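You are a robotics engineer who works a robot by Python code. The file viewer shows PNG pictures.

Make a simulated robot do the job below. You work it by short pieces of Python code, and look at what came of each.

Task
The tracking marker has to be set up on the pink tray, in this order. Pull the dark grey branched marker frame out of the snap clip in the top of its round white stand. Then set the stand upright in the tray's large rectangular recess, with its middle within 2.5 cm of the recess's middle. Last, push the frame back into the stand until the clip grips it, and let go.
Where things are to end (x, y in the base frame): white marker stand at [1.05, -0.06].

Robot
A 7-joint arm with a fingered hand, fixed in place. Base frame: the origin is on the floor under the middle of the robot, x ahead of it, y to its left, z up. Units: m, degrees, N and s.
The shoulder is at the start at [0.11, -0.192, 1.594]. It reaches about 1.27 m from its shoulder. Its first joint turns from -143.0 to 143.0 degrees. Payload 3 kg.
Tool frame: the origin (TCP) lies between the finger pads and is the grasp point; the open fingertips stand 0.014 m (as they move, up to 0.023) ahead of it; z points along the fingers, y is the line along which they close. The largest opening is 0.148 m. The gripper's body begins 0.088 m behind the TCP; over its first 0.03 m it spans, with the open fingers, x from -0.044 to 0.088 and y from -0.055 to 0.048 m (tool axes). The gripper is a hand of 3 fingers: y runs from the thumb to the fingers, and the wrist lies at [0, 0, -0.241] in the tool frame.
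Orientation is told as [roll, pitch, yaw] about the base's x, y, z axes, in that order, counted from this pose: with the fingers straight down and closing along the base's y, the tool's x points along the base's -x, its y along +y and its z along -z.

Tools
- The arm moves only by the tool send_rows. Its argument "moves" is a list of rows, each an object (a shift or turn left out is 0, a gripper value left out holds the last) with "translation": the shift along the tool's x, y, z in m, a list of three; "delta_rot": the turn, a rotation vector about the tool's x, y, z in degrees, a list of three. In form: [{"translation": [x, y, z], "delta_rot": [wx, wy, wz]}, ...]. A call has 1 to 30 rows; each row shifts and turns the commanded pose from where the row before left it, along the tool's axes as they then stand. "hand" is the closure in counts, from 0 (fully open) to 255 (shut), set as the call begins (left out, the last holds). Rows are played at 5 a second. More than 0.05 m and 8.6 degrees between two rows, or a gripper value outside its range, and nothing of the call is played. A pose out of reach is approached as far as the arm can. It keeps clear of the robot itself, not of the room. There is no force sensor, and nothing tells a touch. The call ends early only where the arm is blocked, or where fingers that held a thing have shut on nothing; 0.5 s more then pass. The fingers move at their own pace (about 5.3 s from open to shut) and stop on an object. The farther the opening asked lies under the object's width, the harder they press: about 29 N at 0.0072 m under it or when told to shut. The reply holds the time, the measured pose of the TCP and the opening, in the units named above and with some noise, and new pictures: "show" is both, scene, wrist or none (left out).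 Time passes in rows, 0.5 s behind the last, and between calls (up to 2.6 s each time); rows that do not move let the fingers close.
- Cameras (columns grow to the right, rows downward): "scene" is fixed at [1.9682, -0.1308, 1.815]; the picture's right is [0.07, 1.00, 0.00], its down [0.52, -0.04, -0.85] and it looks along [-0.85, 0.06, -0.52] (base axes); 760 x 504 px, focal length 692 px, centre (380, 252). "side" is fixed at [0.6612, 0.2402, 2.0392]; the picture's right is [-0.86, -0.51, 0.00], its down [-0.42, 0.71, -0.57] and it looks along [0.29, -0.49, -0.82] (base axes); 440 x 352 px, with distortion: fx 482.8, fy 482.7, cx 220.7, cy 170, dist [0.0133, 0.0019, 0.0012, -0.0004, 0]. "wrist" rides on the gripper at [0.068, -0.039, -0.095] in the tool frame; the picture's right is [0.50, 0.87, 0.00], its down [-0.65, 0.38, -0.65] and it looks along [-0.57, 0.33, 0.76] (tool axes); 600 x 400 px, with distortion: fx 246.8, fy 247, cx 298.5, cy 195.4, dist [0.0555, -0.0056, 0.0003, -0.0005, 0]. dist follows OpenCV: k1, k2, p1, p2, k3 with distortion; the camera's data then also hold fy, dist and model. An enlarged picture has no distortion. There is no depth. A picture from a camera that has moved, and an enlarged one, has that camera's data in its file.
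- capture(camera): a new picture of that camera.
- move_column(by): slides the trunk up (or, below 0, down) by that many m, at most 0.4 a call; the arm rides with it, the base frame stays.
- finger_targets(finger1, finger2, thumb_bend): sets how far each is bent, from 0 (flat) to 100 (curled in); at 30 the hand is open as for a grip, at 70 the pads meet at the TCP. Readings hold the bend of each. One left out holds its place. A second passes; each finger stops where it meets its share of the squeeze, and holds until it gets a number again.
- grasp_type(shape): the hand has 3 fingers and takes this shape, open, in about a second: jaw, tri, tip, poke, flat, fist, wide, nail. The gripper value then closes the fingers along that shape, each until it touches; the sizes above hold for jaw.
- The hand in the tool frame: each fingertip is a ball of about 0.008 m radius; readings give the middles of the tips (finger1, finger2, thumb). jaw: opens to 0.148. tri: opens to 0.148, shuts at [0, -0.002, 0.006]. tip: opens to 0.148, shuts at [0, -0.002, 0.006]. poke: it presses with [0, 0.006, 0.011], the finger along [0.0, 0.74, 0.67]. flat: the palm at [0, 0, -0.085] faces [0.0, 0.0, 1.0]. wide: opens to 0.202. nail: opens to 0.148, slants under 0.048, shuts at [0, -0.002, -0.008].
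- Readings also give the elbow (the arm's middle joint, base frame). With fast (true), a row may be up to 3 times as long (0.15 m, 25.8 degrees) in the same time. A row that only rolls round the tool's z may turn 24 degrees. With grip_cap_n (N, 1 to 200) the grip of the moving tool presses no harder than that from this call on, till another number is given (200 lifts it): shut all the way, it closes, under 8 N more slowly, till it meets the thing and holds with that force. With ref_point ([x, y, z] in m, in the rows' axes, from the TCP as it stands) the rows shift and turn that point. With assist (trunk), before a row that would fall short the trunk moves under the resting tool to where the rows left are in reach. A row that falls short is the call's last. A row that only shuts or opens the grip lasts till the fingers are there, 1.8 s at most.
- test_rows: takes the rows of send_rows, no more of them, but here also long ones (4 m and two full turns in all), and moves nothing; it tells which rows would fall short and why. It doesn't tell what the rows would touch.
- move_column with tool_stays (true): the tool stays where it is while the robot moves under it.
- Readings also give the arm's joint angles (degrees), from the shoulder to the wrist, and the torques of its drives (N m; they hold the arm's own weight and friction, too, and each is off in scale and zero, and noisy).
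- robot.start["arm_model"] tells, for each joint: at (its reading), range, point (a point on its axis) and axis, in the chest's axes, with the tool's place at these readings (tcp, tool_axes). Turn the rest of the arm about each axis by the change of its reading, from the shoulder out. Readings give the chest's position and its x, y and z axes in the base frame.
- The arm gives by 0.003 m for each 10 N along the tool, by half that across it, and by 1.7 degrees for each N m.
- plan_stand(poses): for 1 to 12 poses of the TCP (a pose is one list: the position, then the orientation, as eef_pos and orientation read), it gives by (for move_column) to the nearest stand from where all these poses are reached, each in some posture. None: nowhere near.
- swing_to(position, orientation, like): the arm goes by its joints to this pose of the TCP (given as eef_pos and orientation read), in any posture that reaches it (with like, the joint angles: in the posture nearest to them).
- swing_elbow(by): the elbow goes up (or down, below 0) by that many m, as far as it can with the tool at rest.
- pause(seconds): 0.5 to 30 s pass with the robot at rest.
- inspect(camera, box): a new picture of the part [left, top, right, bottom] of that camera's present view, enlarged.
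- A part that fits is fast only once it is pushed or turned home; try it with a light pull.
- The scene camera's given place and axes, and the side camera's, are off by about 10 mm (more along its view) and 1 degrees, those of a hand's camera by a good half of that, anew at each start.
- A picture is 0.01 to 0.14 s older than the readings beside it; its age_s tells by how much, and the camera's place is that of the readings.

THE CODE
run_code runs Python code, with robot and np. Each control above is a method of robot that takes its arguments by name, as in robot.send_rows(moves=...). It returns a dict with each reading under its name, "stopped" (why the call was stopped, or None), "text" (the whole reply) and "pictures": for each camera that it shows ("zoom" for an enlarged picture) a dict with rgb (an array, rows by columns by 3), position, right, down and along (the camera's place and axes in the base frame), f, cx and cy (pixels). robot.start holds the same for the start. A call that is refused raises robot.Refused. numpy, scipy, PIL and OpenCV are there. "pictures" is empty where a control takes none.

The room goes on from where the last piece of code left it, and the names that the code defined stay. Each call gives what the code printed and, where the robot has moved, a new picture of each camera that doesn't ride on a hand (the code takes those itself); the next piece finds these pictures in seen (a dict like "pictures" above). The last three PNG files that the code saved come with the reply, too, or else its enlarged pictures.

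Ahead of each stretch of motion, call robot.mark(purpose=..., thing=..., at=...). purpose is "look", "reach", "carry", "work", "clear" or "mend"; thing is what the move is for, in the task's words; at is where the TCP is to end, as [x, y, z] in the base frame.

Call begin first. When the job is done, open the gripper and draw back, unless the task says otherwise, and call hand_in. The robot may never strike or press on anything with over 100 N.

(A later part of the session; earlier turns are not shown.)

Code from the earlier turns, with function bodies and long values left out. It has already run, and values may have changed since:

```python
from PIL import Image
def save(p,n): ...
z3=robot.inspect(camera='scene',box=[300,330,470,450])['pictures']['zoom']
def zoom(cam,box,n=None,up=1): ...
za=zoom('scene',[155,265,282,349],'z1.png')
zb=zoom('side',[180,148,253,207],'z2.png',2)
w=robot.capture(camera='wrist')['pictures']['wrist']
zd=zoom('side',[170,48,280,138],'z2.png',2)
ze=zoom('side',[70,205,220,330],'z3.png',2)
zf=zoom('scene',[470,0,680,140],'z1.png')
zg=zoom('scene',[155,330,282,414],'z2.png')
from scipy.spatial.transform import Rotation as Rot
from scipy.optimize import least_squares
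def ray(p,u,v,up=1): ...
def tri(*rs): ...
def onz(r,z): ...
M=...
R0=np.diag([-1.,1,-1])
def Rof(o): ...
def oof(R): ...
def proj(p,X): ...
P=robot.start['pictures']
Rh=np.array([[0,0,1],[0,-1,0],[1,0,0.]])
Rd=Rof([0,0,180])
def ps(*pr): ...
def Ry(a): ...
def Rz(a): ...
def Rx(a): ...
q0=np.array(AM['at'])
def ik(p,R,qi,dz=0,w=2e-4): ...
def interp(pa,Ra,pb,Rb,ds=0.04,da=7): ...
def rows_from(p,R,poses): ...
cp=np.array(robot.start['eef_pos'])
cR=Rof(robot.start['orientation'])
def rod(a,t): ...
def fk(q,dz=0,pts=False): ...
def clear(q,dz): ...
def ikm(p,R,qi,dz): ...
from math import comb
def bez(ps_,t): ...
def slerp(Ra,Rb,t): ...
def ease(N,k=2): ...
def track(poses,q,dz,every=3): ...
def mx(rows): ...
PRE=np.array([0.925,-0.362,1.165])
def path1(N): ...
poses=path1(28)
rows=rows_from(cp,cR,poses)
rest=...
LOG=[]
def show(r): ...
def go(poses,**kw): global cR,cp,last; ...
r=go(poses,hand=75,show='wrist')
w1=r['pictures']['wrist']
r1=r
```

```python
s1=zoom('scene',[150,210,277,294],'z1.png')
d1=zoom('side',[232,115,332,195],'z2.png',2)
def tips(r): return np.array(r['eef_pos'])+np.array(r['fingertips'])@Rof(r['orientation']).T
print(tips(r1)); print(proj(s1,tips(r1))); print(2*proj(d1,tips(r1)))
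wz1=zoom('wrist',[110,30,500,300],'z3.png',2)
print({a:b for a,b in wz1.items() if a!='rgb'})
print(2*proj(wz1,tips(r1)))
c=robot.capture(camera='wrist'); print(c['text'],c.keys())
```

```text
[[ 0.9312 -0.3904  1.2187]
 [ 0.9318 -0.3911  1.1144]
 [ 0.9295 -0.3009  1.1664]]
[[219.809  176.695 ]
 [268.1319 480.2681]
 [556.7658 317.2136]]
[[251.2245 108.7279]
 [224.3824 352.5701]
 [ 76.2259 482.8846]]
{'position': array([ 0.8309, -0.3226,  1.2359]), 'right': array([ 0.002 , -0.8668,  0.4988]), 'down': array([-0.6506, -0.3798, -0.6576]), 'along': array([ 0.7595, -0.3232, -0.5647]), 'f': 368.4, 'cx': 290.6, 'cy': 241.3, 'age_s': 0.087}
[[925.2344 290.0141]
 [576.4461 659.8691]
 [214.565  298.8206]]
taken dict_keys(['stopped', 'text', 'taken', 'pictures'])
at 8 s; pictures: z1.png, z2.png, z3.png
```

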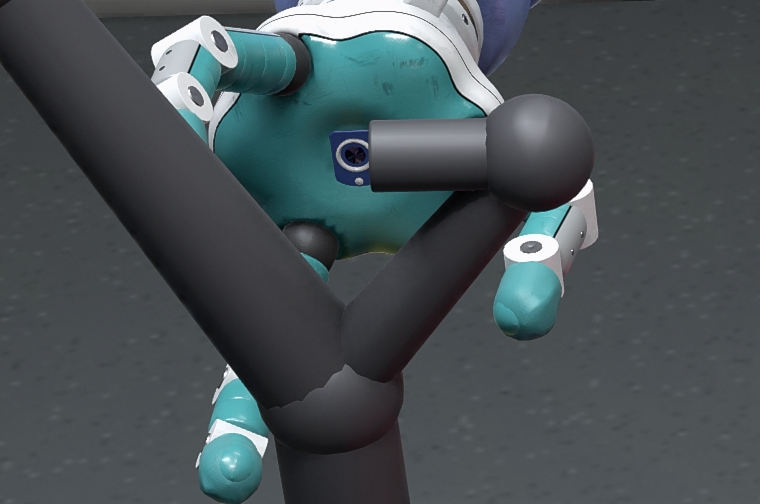

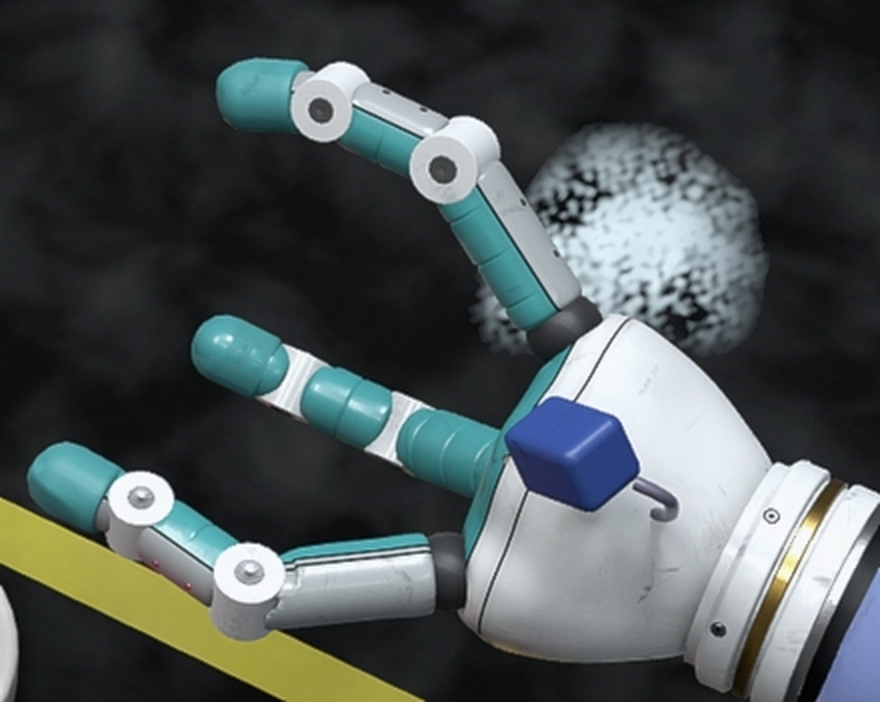

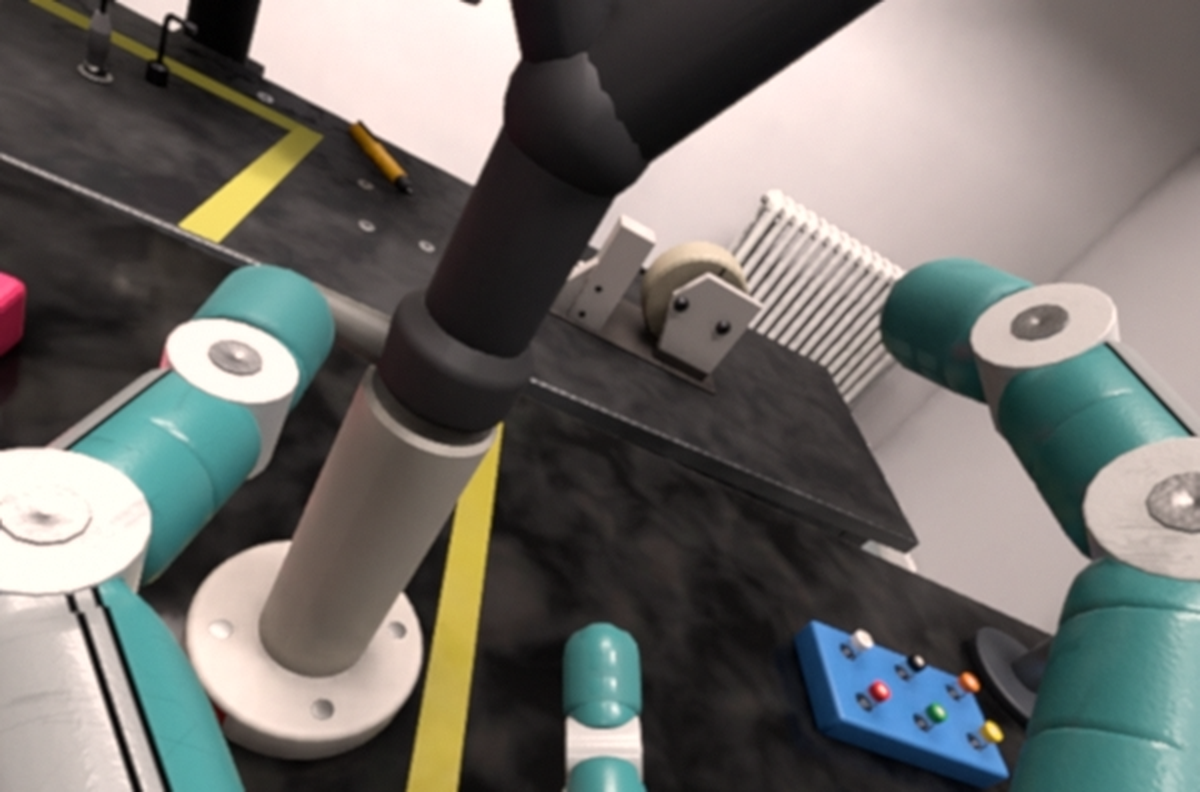

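```python
def cor(p,c,x):
    # c: 6-vector (shift in camera axes, rotvec in camera axes)
    A=np.stack([p['right'],p['down'],p['along']],1); U,_,Vt=np.linalg.svd(A); A=U@Vt
    B=A@Rot.from_rotvec(c[3:]).as_matrix()
    q=dict(p); q['position']=np.array(p['position'])+A@c[:3]; q['right'],q['down'],q['along']=B.T; return q
def camid(p):
    if abs(p['position'][0]-1.9682)<1e-3: return 0
    if abs(p['position'][2]-2.0392)<1e-3: return 1
    return 2
OBS={k:[a,b] for k,(a,b) in M.items() if k not in('pegL','pegS')}
OBS['sh2'].append((wz1,221,629,2)); OBS['sh3']=[(zb,590,501,2),(wz1,322,709,2)]; OBS['sh4']=[(zg,278,346,1),(wz1,397,630,2)]
for n,a,b in [('vw',(580,318),(864,637)),('vr',(668,355),(882,687)),('vk',(642,237),(919,660)),('vg',(729,273),(938,710)),('vo',(703,159),(971,679)),('vy',(788,194),(994,730))]:
    OBS[n]=[(zd,*a,2),(wz1,*b,2)]
OBS['junc'].append((wz1,578,119,2)); OBS['rec_farR'].append((w1,110,239,2))
OBS['hole3'].append((w,31,97,1)); OBS['rec_farL'].append((w,54,162,1))
T0=tips(robot.start); T1=tips(r1)
KN=[(T0[0],(zf,400,350,1)),(T0[1],(zf,485,440,1)),(T0[2],(zf,220,398,1)),(T1[1],(s1,230,472,1)),(T1[2],(s1,523,311,1)),
    (T1[0],(d1,249,94,2)),(T1[1],(d1,222,347,2)),(T1[2],(d1,58,476,2)),(T1[0],(wz1,940,316,2)),(T1[1],(wz1,602,659,2)),(T1[2],(wz1,272,326,2))]
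def ba(OBS,KN,verbose=True):
    names=list(OBS); X0=[tri(*[ray(*o) for o in OBS[n]])[0] for n in names]
    def res1(X,o,C):
        p=cor(o[0],C[camid(o[0])],None); O,dv=ray(p,*o[1:]); e=np.cross(X-O,dv)
        return np.array([e@p['right'],e@p['down']])
    def f(x):
        C=x[:18].reshape(3,6); X=dict(zip(names,x[18:].reshape(-1,3))); out=[]
        for n in names:
            for o in OBS[n]:
                sg=0.0004 if camid(o[0])<2 else max(0.0006,0.003*np.linalg.norm(X0[names.index(n)]-o[0]['position']))
                if n=='junc': sg*=2
                out.append(res1(X[n],o,C)/sg)
        for Xk,o in KN: out.append(res1(Xk,o,C)/0.0009)
        for i,k in enumerate((1,1,0.6)): out.append(C[i]/(k*np.array([.007,.007,.012,.012,.012,.012])))
        for grp in (['rec_nearR','rec_nearL','rec_farL','rec_farR','hole1','hole2','hole3'],['sh1','sh2','sh3','sh4'],['vw','vr','vk','vg','vo','vy']):
            z=np.array([X[g][2] for g in grp]); out.append((z-z.mean())/0.0002)
        cen=np.mean([X['sh%d'%i] for i in (1,2,3,4)],0); out.append((X['junc']-cen)[:2]/0.001)
        return np.concatenate(out)
    r=least_squares(f,np.r_[np.zeros(18),np.ravel(X0)],loss='soft_l1')
    C=r.x[:18].reshape(3,6); X=dict(zip(names,r.x[18:].reshape(-1,3)))
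    if verbose:
        print(C[:,:3]*1000,np.degrees(C[:,3:]),r.cost)
        for n in names: print(n,X[n],[np.round(res1(X[n],o,C)*1000,1) for o in OBS[n]])
        print([np.round(res1(a,o,C)*1000,1) for a,o in KN])
    return C,X
CAL,XP=ba(OBS,KN)
def cc(p): return cor(p,CAL[camid(p)],None)
print(np.mean([XP['sh%d'%i] for i in (1,2,3,4)],0),np.mean([XP[k] for k in XP if k.startswith('rec')],0))
```

```text
[[  6.4441   1.4871   4.7063]
 [  3.8269   2.6942   5.8207]
 [ -5.1633  -3.2727 -10.2306]] [[-0.0505  0.1443 -0.0178]
 [ 0.0412 -0.143  -0.0722]
 [-0.6596 -0.1153  0.5238]] 16.405052803496055
ballL [ 1.0168 -0.4077  1.3305] [array([-0.2,  0.3]), array([0.3, 0.1])]
ballS [ 1.0166 -0.2769  1.2684] [array([ 0.1, -0.2]), array([-0.2, -0.1])]
junc [ 1.016  -0.3391  1.1972] [array([ 0.3, -0.1]), array([-0.1,  0.4]), array([-0.1, -0.8])]
pintip [ 1.0166 -0.2848  1.1175] [array([-0.,  0.]), array([0., 0.])]
rec_nearR [ 0.988  -0.1307  0.9843] [array([ 0. , -0.1]), array([-0.1, -0.1])]
rec_nearL [0.9875 0.0084 0.9843] [array([-0.2,  0.5]), array([0.2, 0.4])]
rec_farL [1.1134 0.0089 0.9844] [array([ 0.1, -0. ]), array([ 0.1, -0.1]), array([-0.2,  0.9])]
rec_farR [ 1.1137 -0.1306  0.9843] [array([-0. , -0.1]), array([-0.1, -0. ]), array([0.2, 0.1])]
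hole1 [ 0.9704 -0.1082  0.9843] [array([-0. ,  0.1]), array([0.1, 0.1])]
hole2 [ 0.9704 -0.061   0.9843] [array([-0.1,  0. ]), array([0. , 0.1])]
hole3 [ 0.9705 -0.014   0.9843] [array([0.1, 0. ]), array([ 0.1, -0. ]), array([-1.5,  0.4])]
sh1 [ 1.0508 -0.3267  0.9689] [array([ 0.1, -0.2]), array([-0.1, -0.1])]
sh2 [ 1.0047 -0.3054  0.9689] [array([ 0. , -0.1]), array([-0.1, -0.1]), array([-0.1,  0.4])]
sh3 [ 0.9833 -0.3514  0.9689] [array([-0., -0.]), array([0. , 0.2])]
sh4 [ 1.0292 -0.3733  0.9689] [array([0., 0.]), array([0.2, 0.2])]
vw [ 1.1197 -0.6685  0.9901] [array([0., 0.]), array([ 0.4, -0.2])]
vr [ 1.0816 -0.6686  0.9901] [array([0. , 0.1]), array([ 0.7, -0.3])]
vk [ 1.12   -0.7185  0.9901] [array([ 0., -0.]), array([-0.3, -0.3])]
vg [ 1.0819 -0.7184  0.9901] [array([0., 0.]), array([-0.1, -1.3])]
vo [ 1.1199 -0.7686  0.9901] [array([-0.,  0.]), array([ 0.8, -0.2])]
vy [ 1.0821 -0.7683  0.9901] [array([ 0., -0.]), array([-0.1, -0. ])]
[array([ 0.5, -0.1]), array([-0.4,  0.4]), array([ 0.1, -0.7]), array([ 0.1, -0.2]), array([-0.7,  0.7]), array([1.3, 0. ]), array([-0.4, -0.2]), array([-0.2, -3.6]), array([-0.2,  1.6]), array([-1.1,  0.2]), array([ 0.5, -1. ])]
[ 1.017  -0.3392  0.9689] [ 1.0507 -0.061   0.9843]
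at 8 s; pictures: none, as the robot has not moved
```

```python
AXY=np.array([1.0168,-0.3392])
def rad(p,u,v,up=1,c=None):
    c=AXY if c is None else c
    o,d=ray(cc(p),u,v,up); dh=d[:2]/np.linalg.norm(d[:2]); e=c-o[:2]
    t=e@dh/np.linalg.norm(d[:2]); return round(float(e[0]*dh[1]-e[1]*dh[0]),4),round(float(o[2]+t*d[2]),4)
def zfront(p,u,v,r_,up=1,c=None):
    c=AXY if c is None else c
    o,d=ray(cc(p),u,v,up); e=o[:2]-c; a=d[:2]@d[:2]; b=e@d[:2]; t=(-b-np.sqrt(b*b-a*(e@e-r_*r_)))/a
    return round(float(o[2]+t*d[2]),4)
print('stem',rad(za,255,180),rad(za,380,180))
print('collar',rad(za,254,300),rad(za,414,270))
print('col',rad(za,276,440),rad(za,441,440),rad(zg,300,195),rad(zg,460,180))
print('junc',rad(za,229,75),rad(za,374,58))
print('base',rad(zg,237,355),rad(zg,567,320))
print('stem top front',zfront(za,310,125,.015),'stem bottom',zfront(za,330,282,.015),'collar bottom',zfront(za,342,368,.017),'stand top in',zfront(za,346,385,.018),'stand top out',zfront(za,347,394,.020))
print('col bottom',zfront(zg,402,365,.02),'base bottom',zfront(zg,415,470,.045))
print('tray bottom front',tri(ray(cc(z3),636,412),ray(cc(ze),101,476,2)))
for n,uv in dict(a=(199,318),b=(677,287.5),c=(166,504)).items(): print(n,onz(ray(cc(P['scene']),*uv),0.953))
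from PIL import ImageDraw
def overlay(p,rings,n,up=1,pts=()):
    im=Image.fromarray(np.asarray(p['rgb']).astype('uint8')); im=im.resize((im.width*up,im.height*up),Image.LANCZOS); D=ImageDraw.Draw(im)
    a=np.linspace(0,2*np.pi,60)
    for c,r_ in rings:
        X=np.array(c)+r_*np.stack([np.cos(a),np.sin(a),0*a],1); D.line([tuple(u) for u in up*proj(cc(p),X)],fill=(0,255,0))
    for X in pts:
        u=up*proj(cc(p),X); D.ellipse([u[0]-2,u[1]-2,u[0]+2,u[1]+2],fill=(255,0,0))
    im.save(n)
wz2=zoom('wrist',[190,110,325,200],'z3.png',2)
```

```text
stem (0.0166, 1.1616) (-0.0161, 1.155)
collar (0.0222, 1.1223) (-0.0217, 1.1234)
col (0.0226, 1.0732) (-0.0225, 1.0629) (0.0227, 1.0202) (-0.0226, 1.0148)
junc (0.0188, 1.1964) (-0.0192, 1.1947)
base (0.048, 0.9666) (-0.048, 0.9554)
stem top front 1.1861 stem bottom 1.1343 collar bottom 1.1063 stand top in 1.101 stand top out 1.0994
col bottom 0.966 base bottom 0.9475
tray bottom front (array([1.1394, 0.0461, 0.9535]), [np.float64(0.00044478414302051686), np.float64(0.0004447841430204198)])
a [ 0.8009 -0.414   0.953 ]
b [0.7594 0.6143 0.953 ]
c [ 1.2621 -0.393   0.953 ]
at 8 s; pictures: z3.png
```

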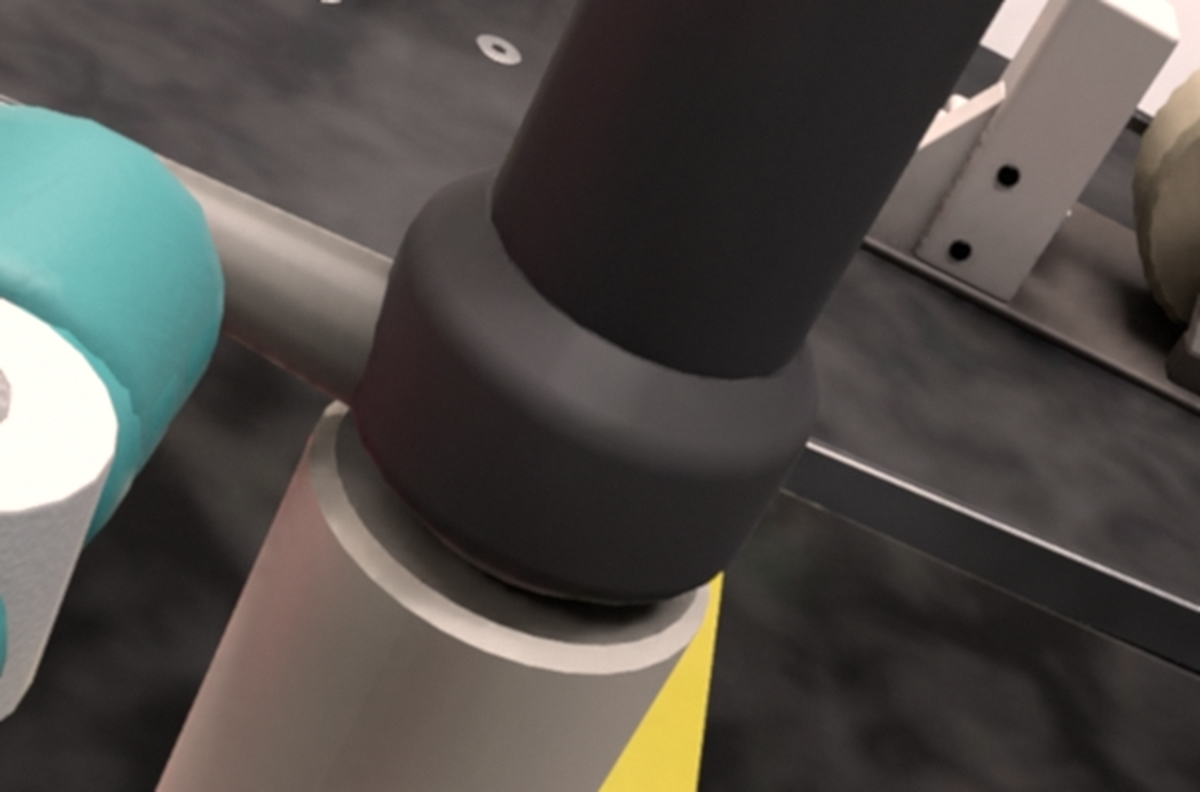

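```python
G=np.array([1.012,-0.3536,1.1617])   # commanded; measured runs about +1 mm in y, +1.5 mm in z
p0=cp.copy()
poses=[(bez([p0,[0.99,-0.362,1.1625],G],t),Rh) for t in ease(8,2)]
r=go(poses,hand=95,show='wrist'); r2=r
print(tips(r))
s2=zoom('scene',[145,255,272,339],'z1.png')
d2=zoom('side',[175,105,275,185],'z2.png',2)
Image.fromarray(r['pictures']['wrist']['rgb']).resize((1200,800),Image.LANCZOS).save('z3.png')
print(proj(cc(s2),tips(r)),2*proj(cc(d2),tips(r)))
```

```text
{'stopped': None, 'clock': 10.3, 'eef_pos': [1.0107, -0.3534, 1.1631], 'finger_gap': 0.0923, 'bend': [45.0, 45.0, 45.0], 'fingertips': [[0.0469, 0.0274, 0.0057], [-0.0468, 0.0267, 0.0061], [0.0, -0.0544, 0.0059]], 'joint angles': [49.5, 8.5, -26.9, 16.3, 26.4, -10.3, 18.6], 'joint torques': [-0.28, 15.61, -6.16, 5.6, 1.06, -0.02, 0.37], 'chest position': [0.0023, -0.0024, 1.5089]}
pos err [-0.0013  0.0002  0.0014] rot err [ 0.1292 -0.2708  0.    ]
[[ 1.0162 -0.3809  1.21  ]
 [ 1.017  -0.38    1.1163]
 [ 1.0166 -0.299   1.1633]]
[[195.8314  84.9939]
 [249.3877 369.0022]
 [524.8234 218.15  ]] [[434.927  103.5122]
 [428.8595 329.7767]
 [270.5549 432.8282]]
at 10 s; pictures: scene, side, z1.png, z2.png, z3.png
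```

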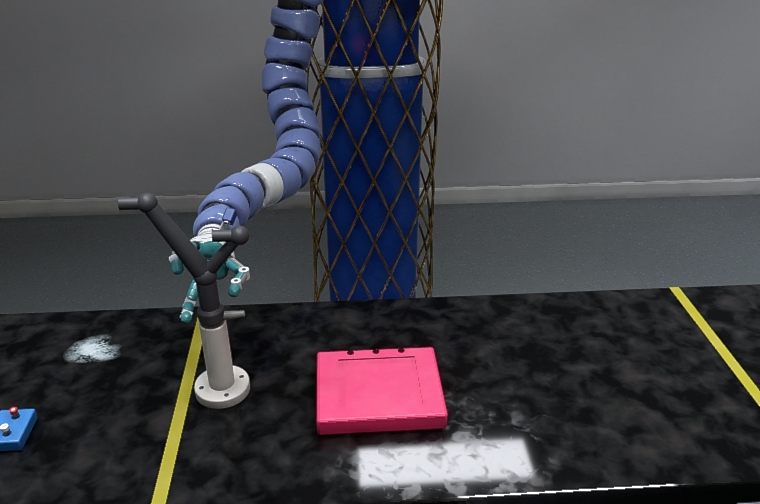

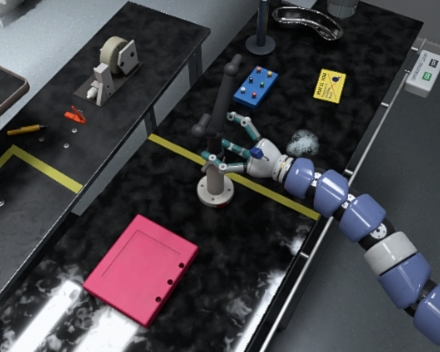

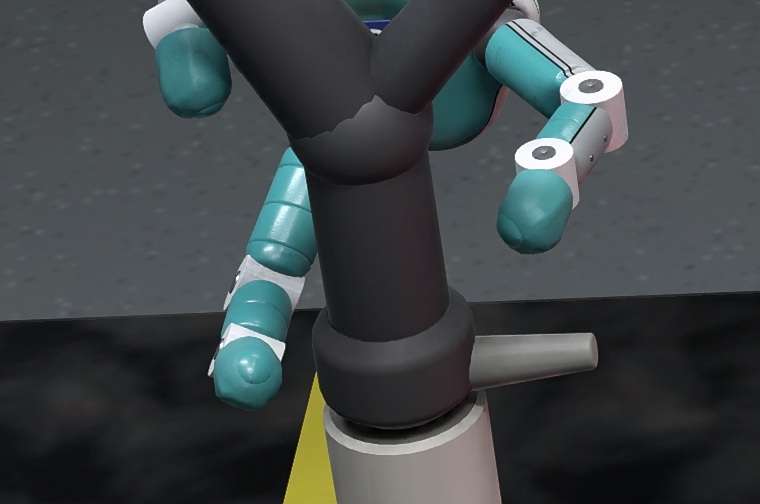

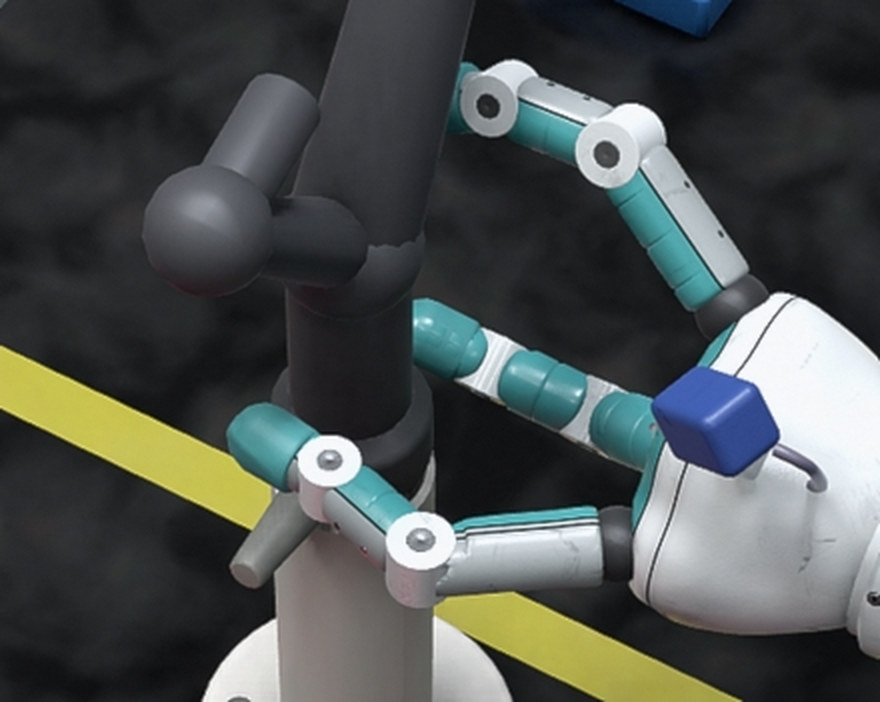

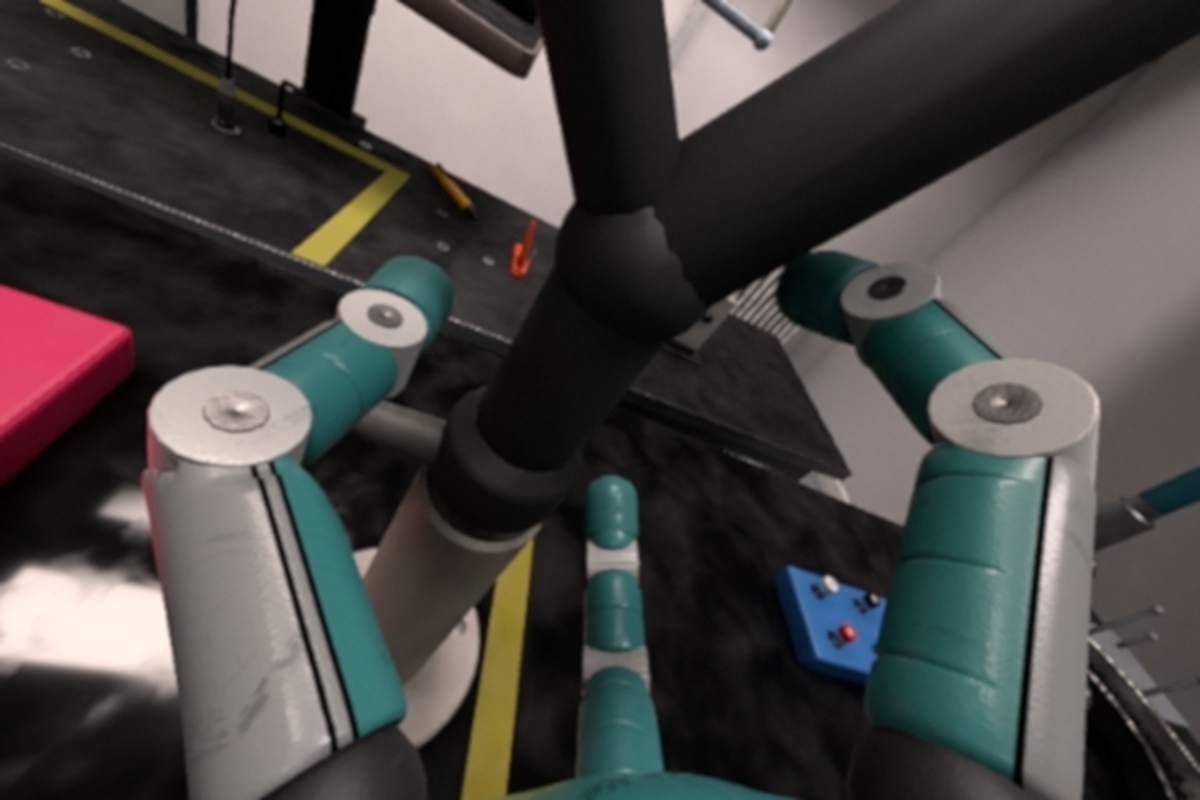

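```python
ref_scene=zoom('scene',[90,180,290,420]); 
r=go([(cp,cR)]*8,hand=255,show='wrist'); r3=r
print(tips(r))
s3=zoom('scene',[145,255,272,339],'z1.png')
d3=zoom('side',[175,105,275,185],'z2.png',2)
Image.fromarray(r['pictures']['wrist']['rgb']).resize((1200,800),Image.LANCZOS).save('z3.png')
```

```text
{'stopped': None, 'clock': 15.4, 'eef_pos': [1.0108, -0.3535, 1.1629], 'finger_gap': 0.0298, 'bend': [71.0, 71.0, 54.0], 'fingertips': [[0.0042, 0.0051, 0.0049], [-0.0049, 0.0054, 0.0052], [0.0001, -0.0374, 0.0058]], 'joint angles': [49.5, 8.5, -26.9, 16.3, 26.3, -10.3, 18.7], 'joint torques': [-1.44, 15.92, -6.8, 2.97, 1.33, -0.82, 0.46], 'chest position': [0.0024, -0.0025, 1.5089]}
pos err [-0.0012  0.0001  0.0012] rot err [ 0.0496 -0.0868  0.1   ]
[[ 1.0157 -0.3586  1.1671]
 [ 1.016  -0.3589  1.158 ]
 [ 1.0165 -0.3161  1.163 ]]
at 15 s; pictures: scene, side, z1.png, z2.png, z3.png
```

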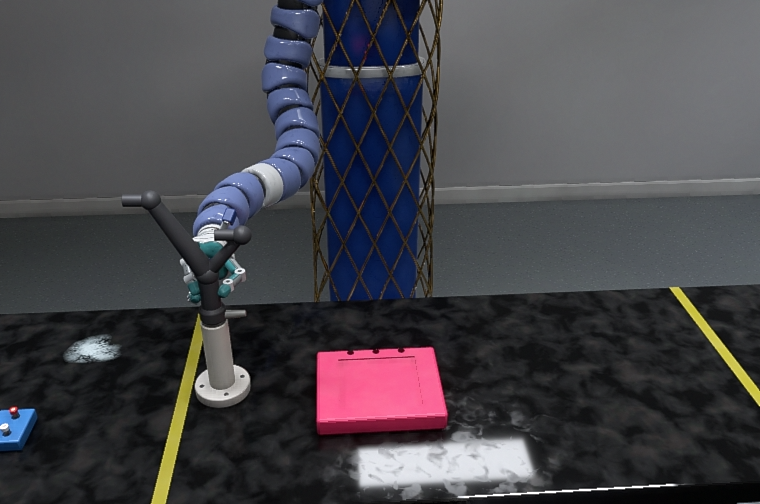

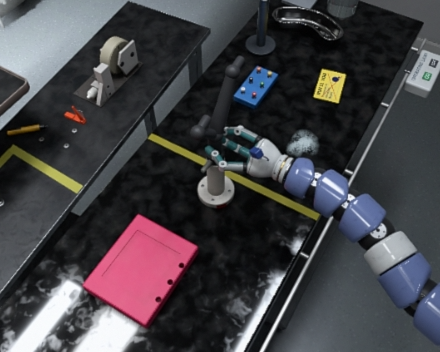

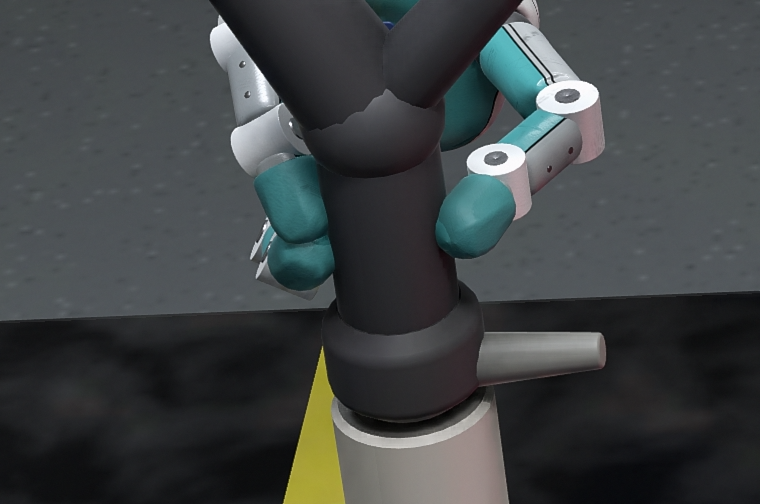

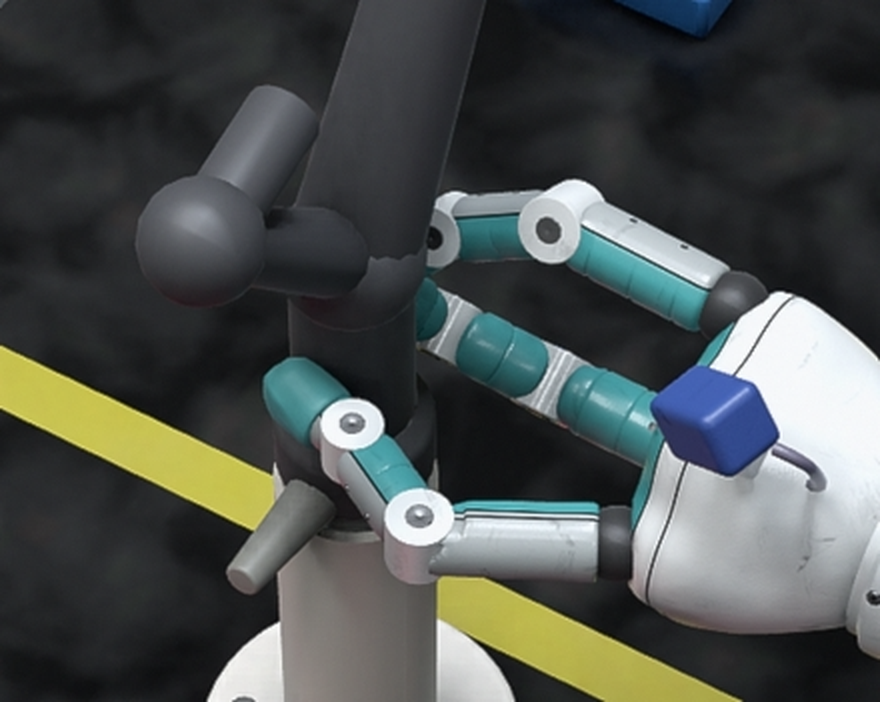

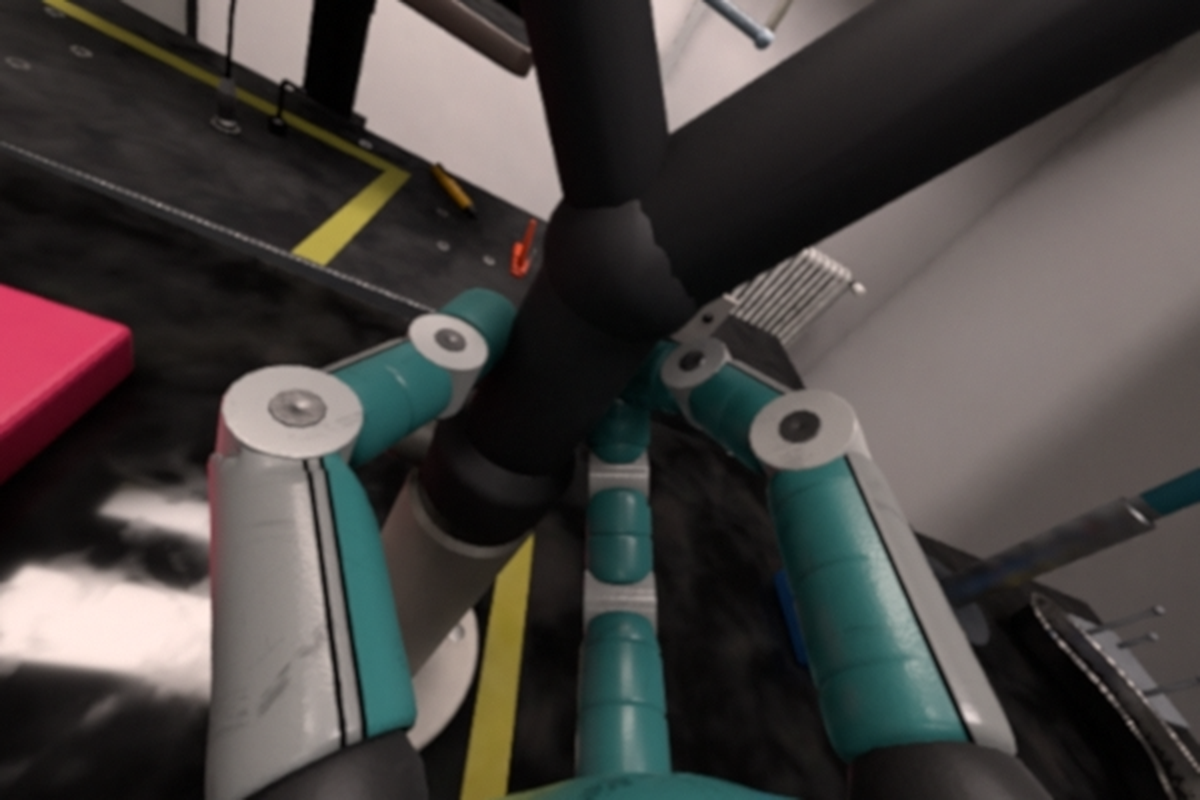

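```python
zg2=zoom('scene',[155,330,282,414],'z1.png')
zb2=zoom('side',[180,148,253,207],'z2.png',2)
zc2=zoom('scene',[110,185,262,286],'z3.png')
```

```text
at 15 s; pictures: z1.png, z2.png, z3.png
```

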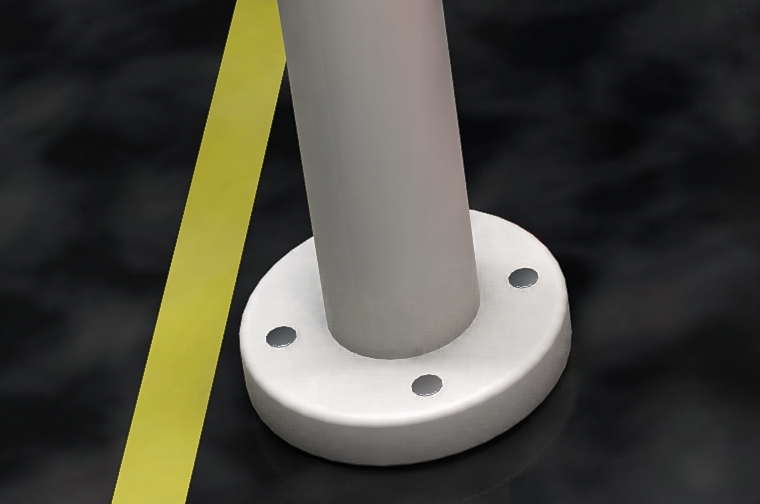

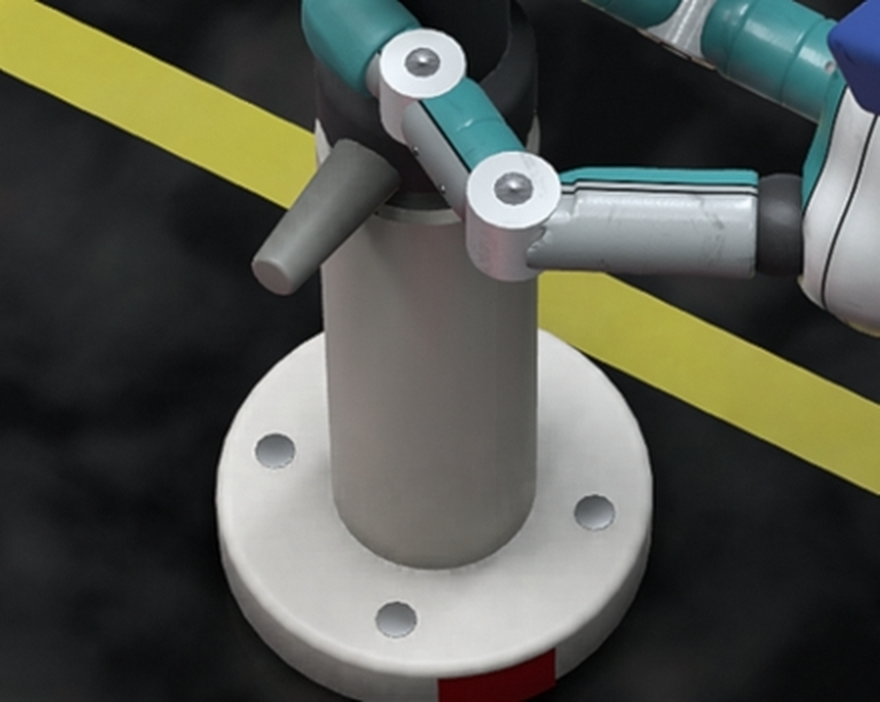

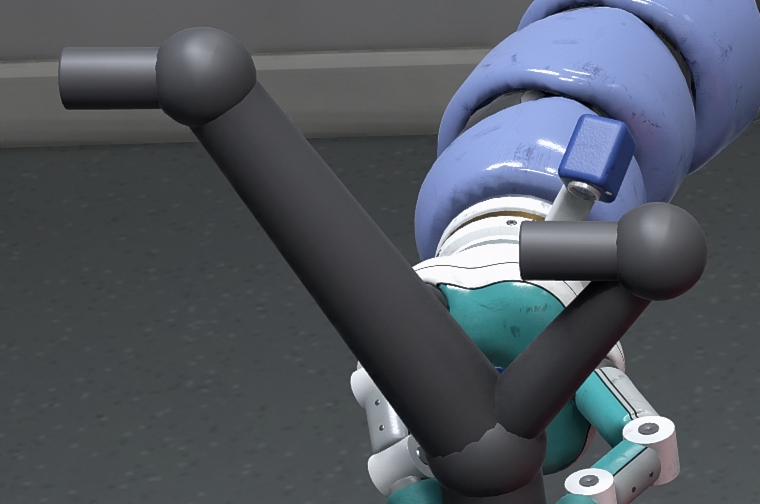

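```python
def T(*obs):
    X,e=tri(*[ray(cc(o[0]),*o[1:]) for o in obs]); return X,round(max(e)*1000,1)
for n,a,b in [('sh1',(zg2,427,385,1),(zb2,275,451,2)),('sh2',(zg2,523.5,278,1),(zb2,396,619.5,2)),('ballS',(zc2,658,251,1),(d3,201,241,2)),('pintip',(s3,602,350,1),(zb2,272,275,2))]:
    X,e=T(a,b); print(n,X,e,(X-XP[n])*1000)
```

```text
sh1 [ 1.0494 -0.3272  0.9694] 0.1 [-1.4644 -0.4872  0.4484]
sh2 [ 1.0042 -0.3039  0.9689] 0.1 [-0.5392  1.4193  0.031 ]
ballS [ 1.0164 -0.2735  1.2682] 0.2 [-0.1627  3.3807 -0.2351]
pintip [ 1.0167 -0.2825  1.1177] 0.0 [0.0937 2.3481 0.204 ]
at 15 s; pictures: none, as the robot has not moved
```

```python
robot.mark(purpose='work',thing='dark grey branched marker frame: pull it out of the snap clip',at=[1.012,-0.356,1.24])
p0=cp.copy()
r=go([(p0+d_,Rh) for d_ in ([0,-0.002,0.001],[0,-0.0025,0.004],[0,-0.0025,0.008],[0,-0.0025,0.012],[0,-0.0025,0.015])],show='wrist'); r4=r
s4=zoom('scene',[115,270,325,410],'z1.png')
d4=zoom('side',[160,120,275,212],'z2.png',2)
wz4=zoom('wrist',[150,200,350,333],'z3.png',2)
```

```text
{'stopped': None, 'clock': 17.0, 'eef_pos': [1.0121, -0.3542, 1.1773], 'finger_gap': 0.0256, 'bend': [73.0, 72.0, 57.0], 'fingertips': [[0.0036, -0.001, 0.0025], [-0.005, -0.0013, 0.0033], [-0.0001, -0.0272, 0.0034]], 'joint angles': [49.9, 8.5, -27.7, 16.7, 23.2, -10.8, 20.6], 'joint torques': [-0.84, 24.42, -10.05, 11.84, 2.2, 1.96, 0.47], 'chest position': [0.0027, -0.0035, 1.5083]}
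pos err [0.0001 0.0019 0.0006] rot err [-0.0428 -0.1954  0.1   ]
at 17 s; pictures: scene, side, z1.png, z2.png, z3.png
```

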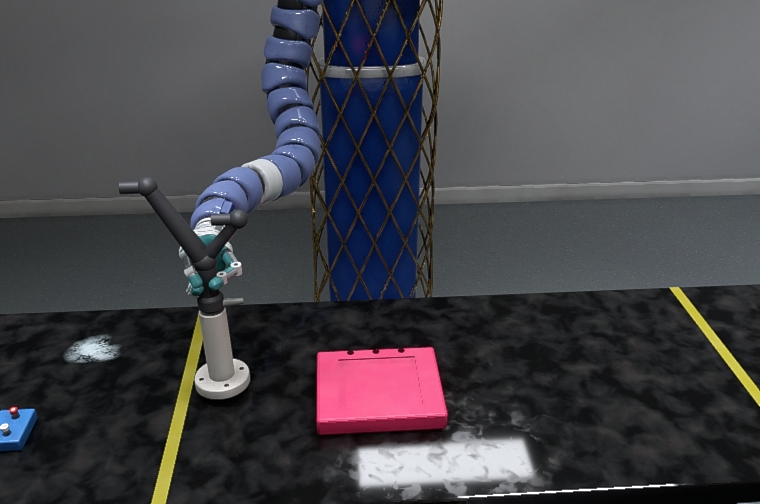

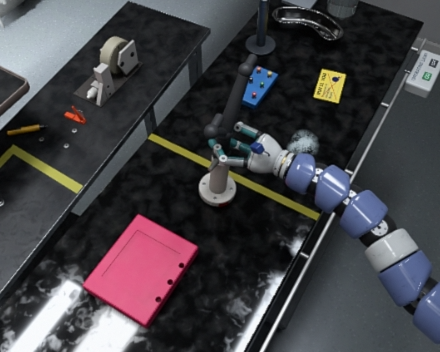

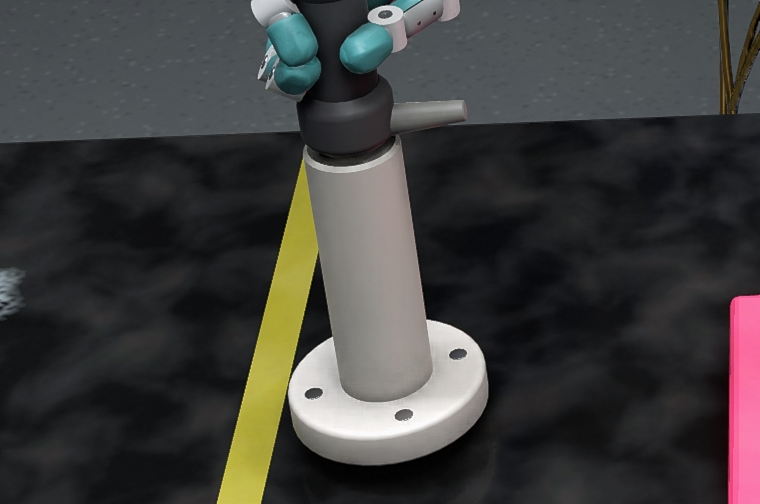

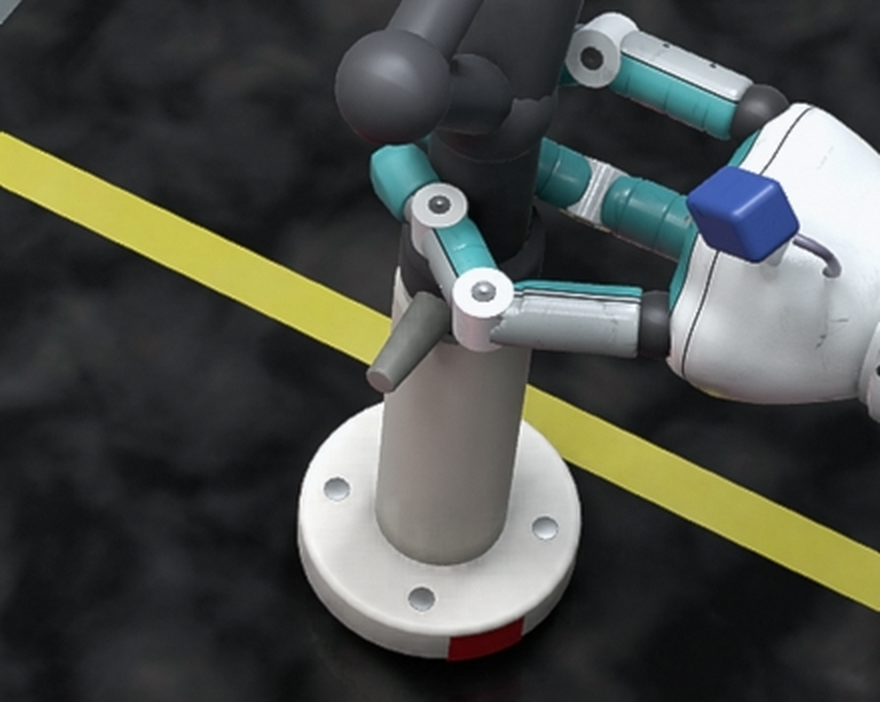

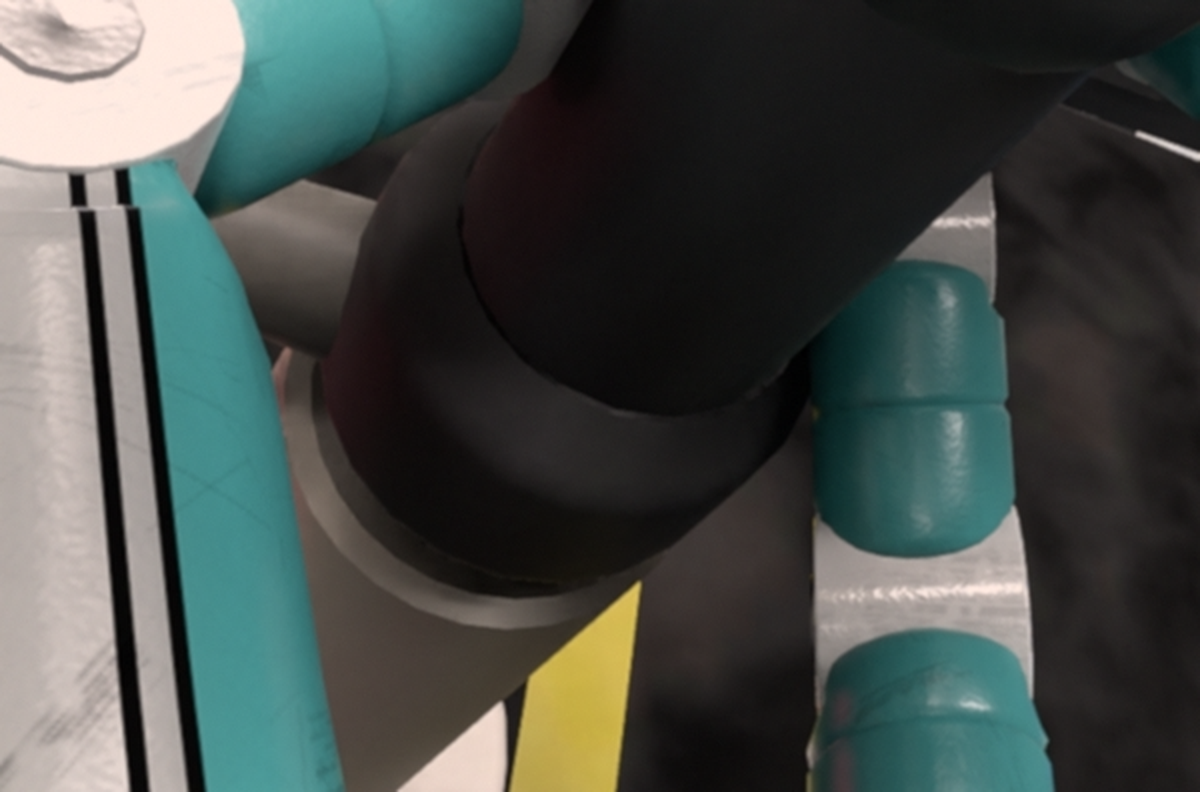

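```python
for n,a,b in [('sh1',(s4,403.5,415,1),(d4,337,489,2)),('sh2',(s4,458,354,1),(d4,421,598.5,2)),('pintip',(s4,465,111,1),(d4,379,381,2))]:
    X,e=T(a,b); print(n,X,e,(X-XP[n])*1000)
zc3=zoom('scene',[110,170,300,296],'z1.png')
zd3=zoom('side',[175,45,315,157],'z2.png',2)
save(r4['pictures']['wrist'],'z3.png')
```

```text
sh1 [ 1.0436 -0.3258  0.9847] 0.3 [-7.2307  0.9974 15.7568]
sh2 [ 0.9976 -0.3045  0.982 ] 0.3 [-7.1498  0.8613 13.0584]
pintip [ 0.9992 -0.286   1.1311] 0.2 [-17.3995  -1.1654  13.585 ]
at 17 s; pictures: z1.png, z2.png, z3.png
```

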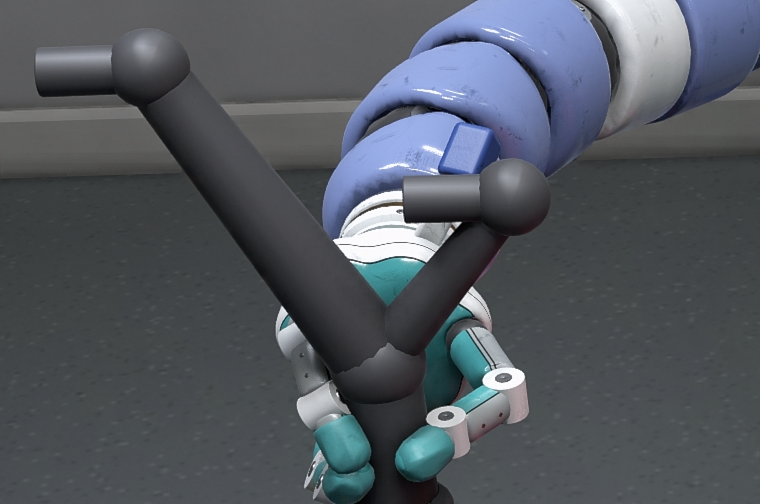

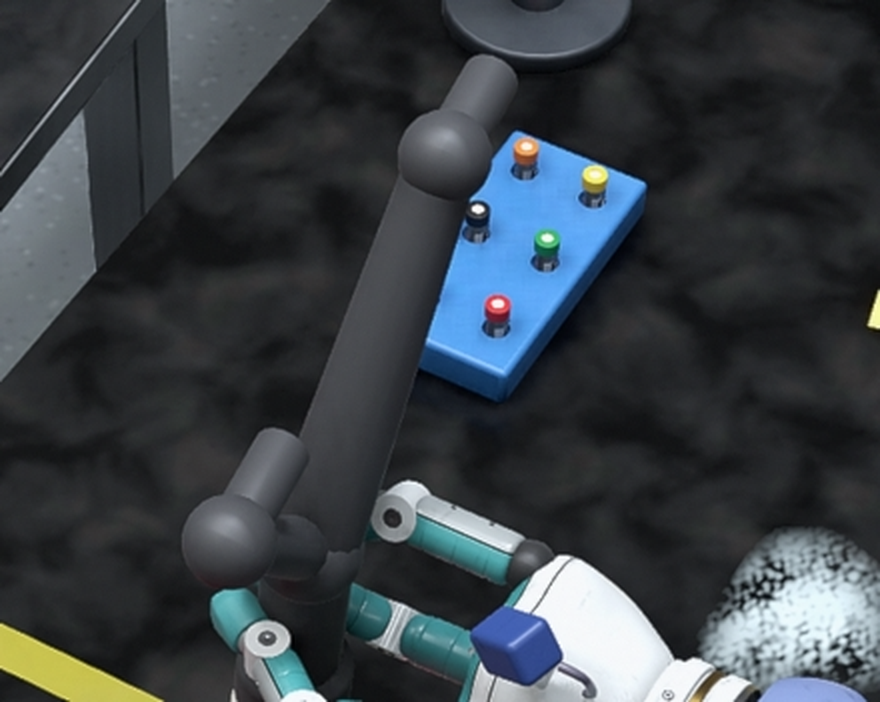

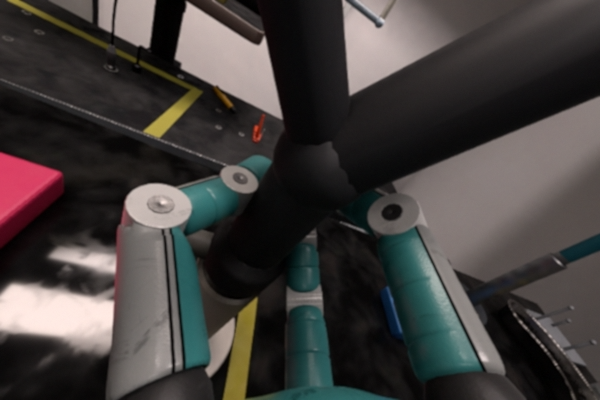

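```python
def tool(X,r): return Rof(r['orientation']).T@(X-np.array(r['eef_pos']))
for r_,prs in [(r1,[((s1,531,247,1),(d1,142,496,2))]),(r2,[((s2,544,153,1),(d2,330,460,2)),((s2,591,86,1),(d2,421,539,2))]),(r3,[((s3,496,158,1),(d3,352,422,2)),((s3,567,96,1),(d3,419,516,2))]),(r4,[((zc3,446,416,1),(d4,439,204,2)),((zc3,504,378,1),(d4,484,291,2))])]:
    print(r_['bend'][2],r_['fingertips'][2],[(tool(T(a,b)[0],r_),T(a,b)[1]) for a,b in prs])
def kabsch(A,B):
    A=np.array(A);B=np.array(B);a=A.mean(0);b=B.mean(0)
    R=Rot.align_vectors(B-b,A-a)[0].as_matrix(); return R,b-R@a,np.linalg.norm((A-a)@R.T-(B-b),axis=1)
now={'sh1':T((s4,403.5,415,1),(d4,337,489,2))[0],'sh2':T((s4,458,354,1),(d4,421,598.5,2))[0],'pintip':T((s4,465,111,1),(d4,379,381,2))[0],
     'ballL':T((zc3,150.5,67,1),(zd3,445,154,2))[0],'ballS':T((zc3,512,197,1),(zd3,230,542,2))[0]}
Rk,tk,e=kabsch([XP[k] for k in now],list(now.values())); print(Rot.from_matrix(Rk).as_rotvec(degrees=True),e)
for z in (0.950,1.102,1.163): print(z,Rk@np.r_[AXY,z]+tk)
print('pin radius', [ (onx) for onx in [ (lambda o,d:(o+d*(1.0168-o[0])/d[0]))(*ray(cc(za),u,v)) for u,v in ((416,276),(416,329),(530,273),(530,311))]])
print('base bottom',zfront(zg,415,470,.0475),'rim',zfront(za,346,385,.0205),zfront(za,347,394,.0225))
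def Jv(q):
    return np.array([(fk(q+np.eye(7)[i]*0.01)[0]-fk(q)[0])/np.radians(0.01) for i in range(7)])
print(Jv(np.array(r4['joint angles']))[:,2], np.array(r4['joint torques'])-(np.array(r3['joint torques'])+np.array(r2['joint torques']))/2, fk(np.array(r4['joint angles']))[0])
```

```text
43.0 [-0.0004, -0.0601, 0.0049] [(array([ 0.0081, -0.0621, -0.0155]), np.float64(0.1))]
45.0 [0.0, -0.0544, 0.0059] [(array([ 0.0076, -0.0584, -0.0145]), np.float64(0.2)), (array([ 0.0085, -0.0682, -0.0469]), np.float64(0.2))]
54.0 [0.0001, -0.0374, 0.0058] [(array([ 0.0077, -0.0455, -0.0132]), np.float64(0.2)), (array([ 0.0081, -0.0622, -0.0428]), np.float64(0.3))]
57.0 [-0.0001, -0.0272, 0.0034] [(array([ 0.0075, -0.0373, -0.0155]), np.float64(0.2)), (array([ 0.0081, -0.058 , -0.0427]), np.float64(0.1))]
[ 0.8631 -4.0338  0.4988] [0.0002 0.0003 0.0005 0.0002 0.0005]
0.95 [ 1.0113 -0.338   0.9632]
1.102 [ 1.0006 -0.3404  1.1148]
1.163 [ 0.9963 -0.3413  1.1757]
pin radius [array([ 1.0168, -0.3167,  1.1244]), array([ 1.0168, -0.3188,  1.1061]), array([ 1.0168, -0.2853,  1.1239]), array([ 1.0168, -0.2866,  1.1108])]
base bottom 0.9499 rim 1.1029 1.1013
[ 0.      2.0604 -1.0205  1.7186  0.1618  0.3369  0.0001] [ 0.02   8.655 -3.57   7.555  1.005  2.38   0.055] [ 1.0096 -0.3544  1.1791]
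at 17 s; pictures: none, as the robot has not moved
```

```python
base=Rk@np.r_[AXY,0.950]+tk
tgt=np.array([1.0113,-0.339,0.9497])
Rn=Rk.T@cR; pn=tgt+Rk.T@(cp-base)
robot.mark(purpose='mend',thing='white marker stand: set it back upright on the table',at=[float(a) for a in pn])
p0=cp.copy(); R0_=cR.copy(); poses=[]
for t,h in ((0.3,0.012),(0.7,0.009),(1,0.006),(1,0.003),(1,0.001),(1,0)):
    Rt=slerp(np.eye(3),Rk.T,t); b_=base+(tgt-base)*t; b_[2]=tgt[2]+h
    poses.append((b_+Rt@(p0-base),Rt@R0_))
r=go(poses); r5=r
s5=zoom('scene',[115,270,325,410],'z1.png')
d5=zoom('side',[160,120,275,212],'z2.png',2)
```

```text
{'stopped': None, 'clock': 18.6, 'eef_pos': [1.0262, -0.3527, 1.1629], 'finger_gap': 0.0255, 'bend': [73.0, 72.0, 57.0], 'fingertips': [[0.0036, -0.001, 0.0025], [-0.005, -0.0013, 0.0033], [-0.0001, -0.0272, 0.0034]], 'joint angles': [52.0, 9.3, -28.9, 15.2, 14.0, -10.0, 27.2], 'joint torques': [-1.17, 24.8, -10.46, 13.5, 2.03, 2.6, 0.46], 'chest position': [0.0028, -0.0035, 1.5083]}
pos err [-0.0007  0.0012  0.    ] rot err [ 0.1076 -0.3098  0.0975]
at 19 s; pictures: scene, side, z1.png, z2.png
```

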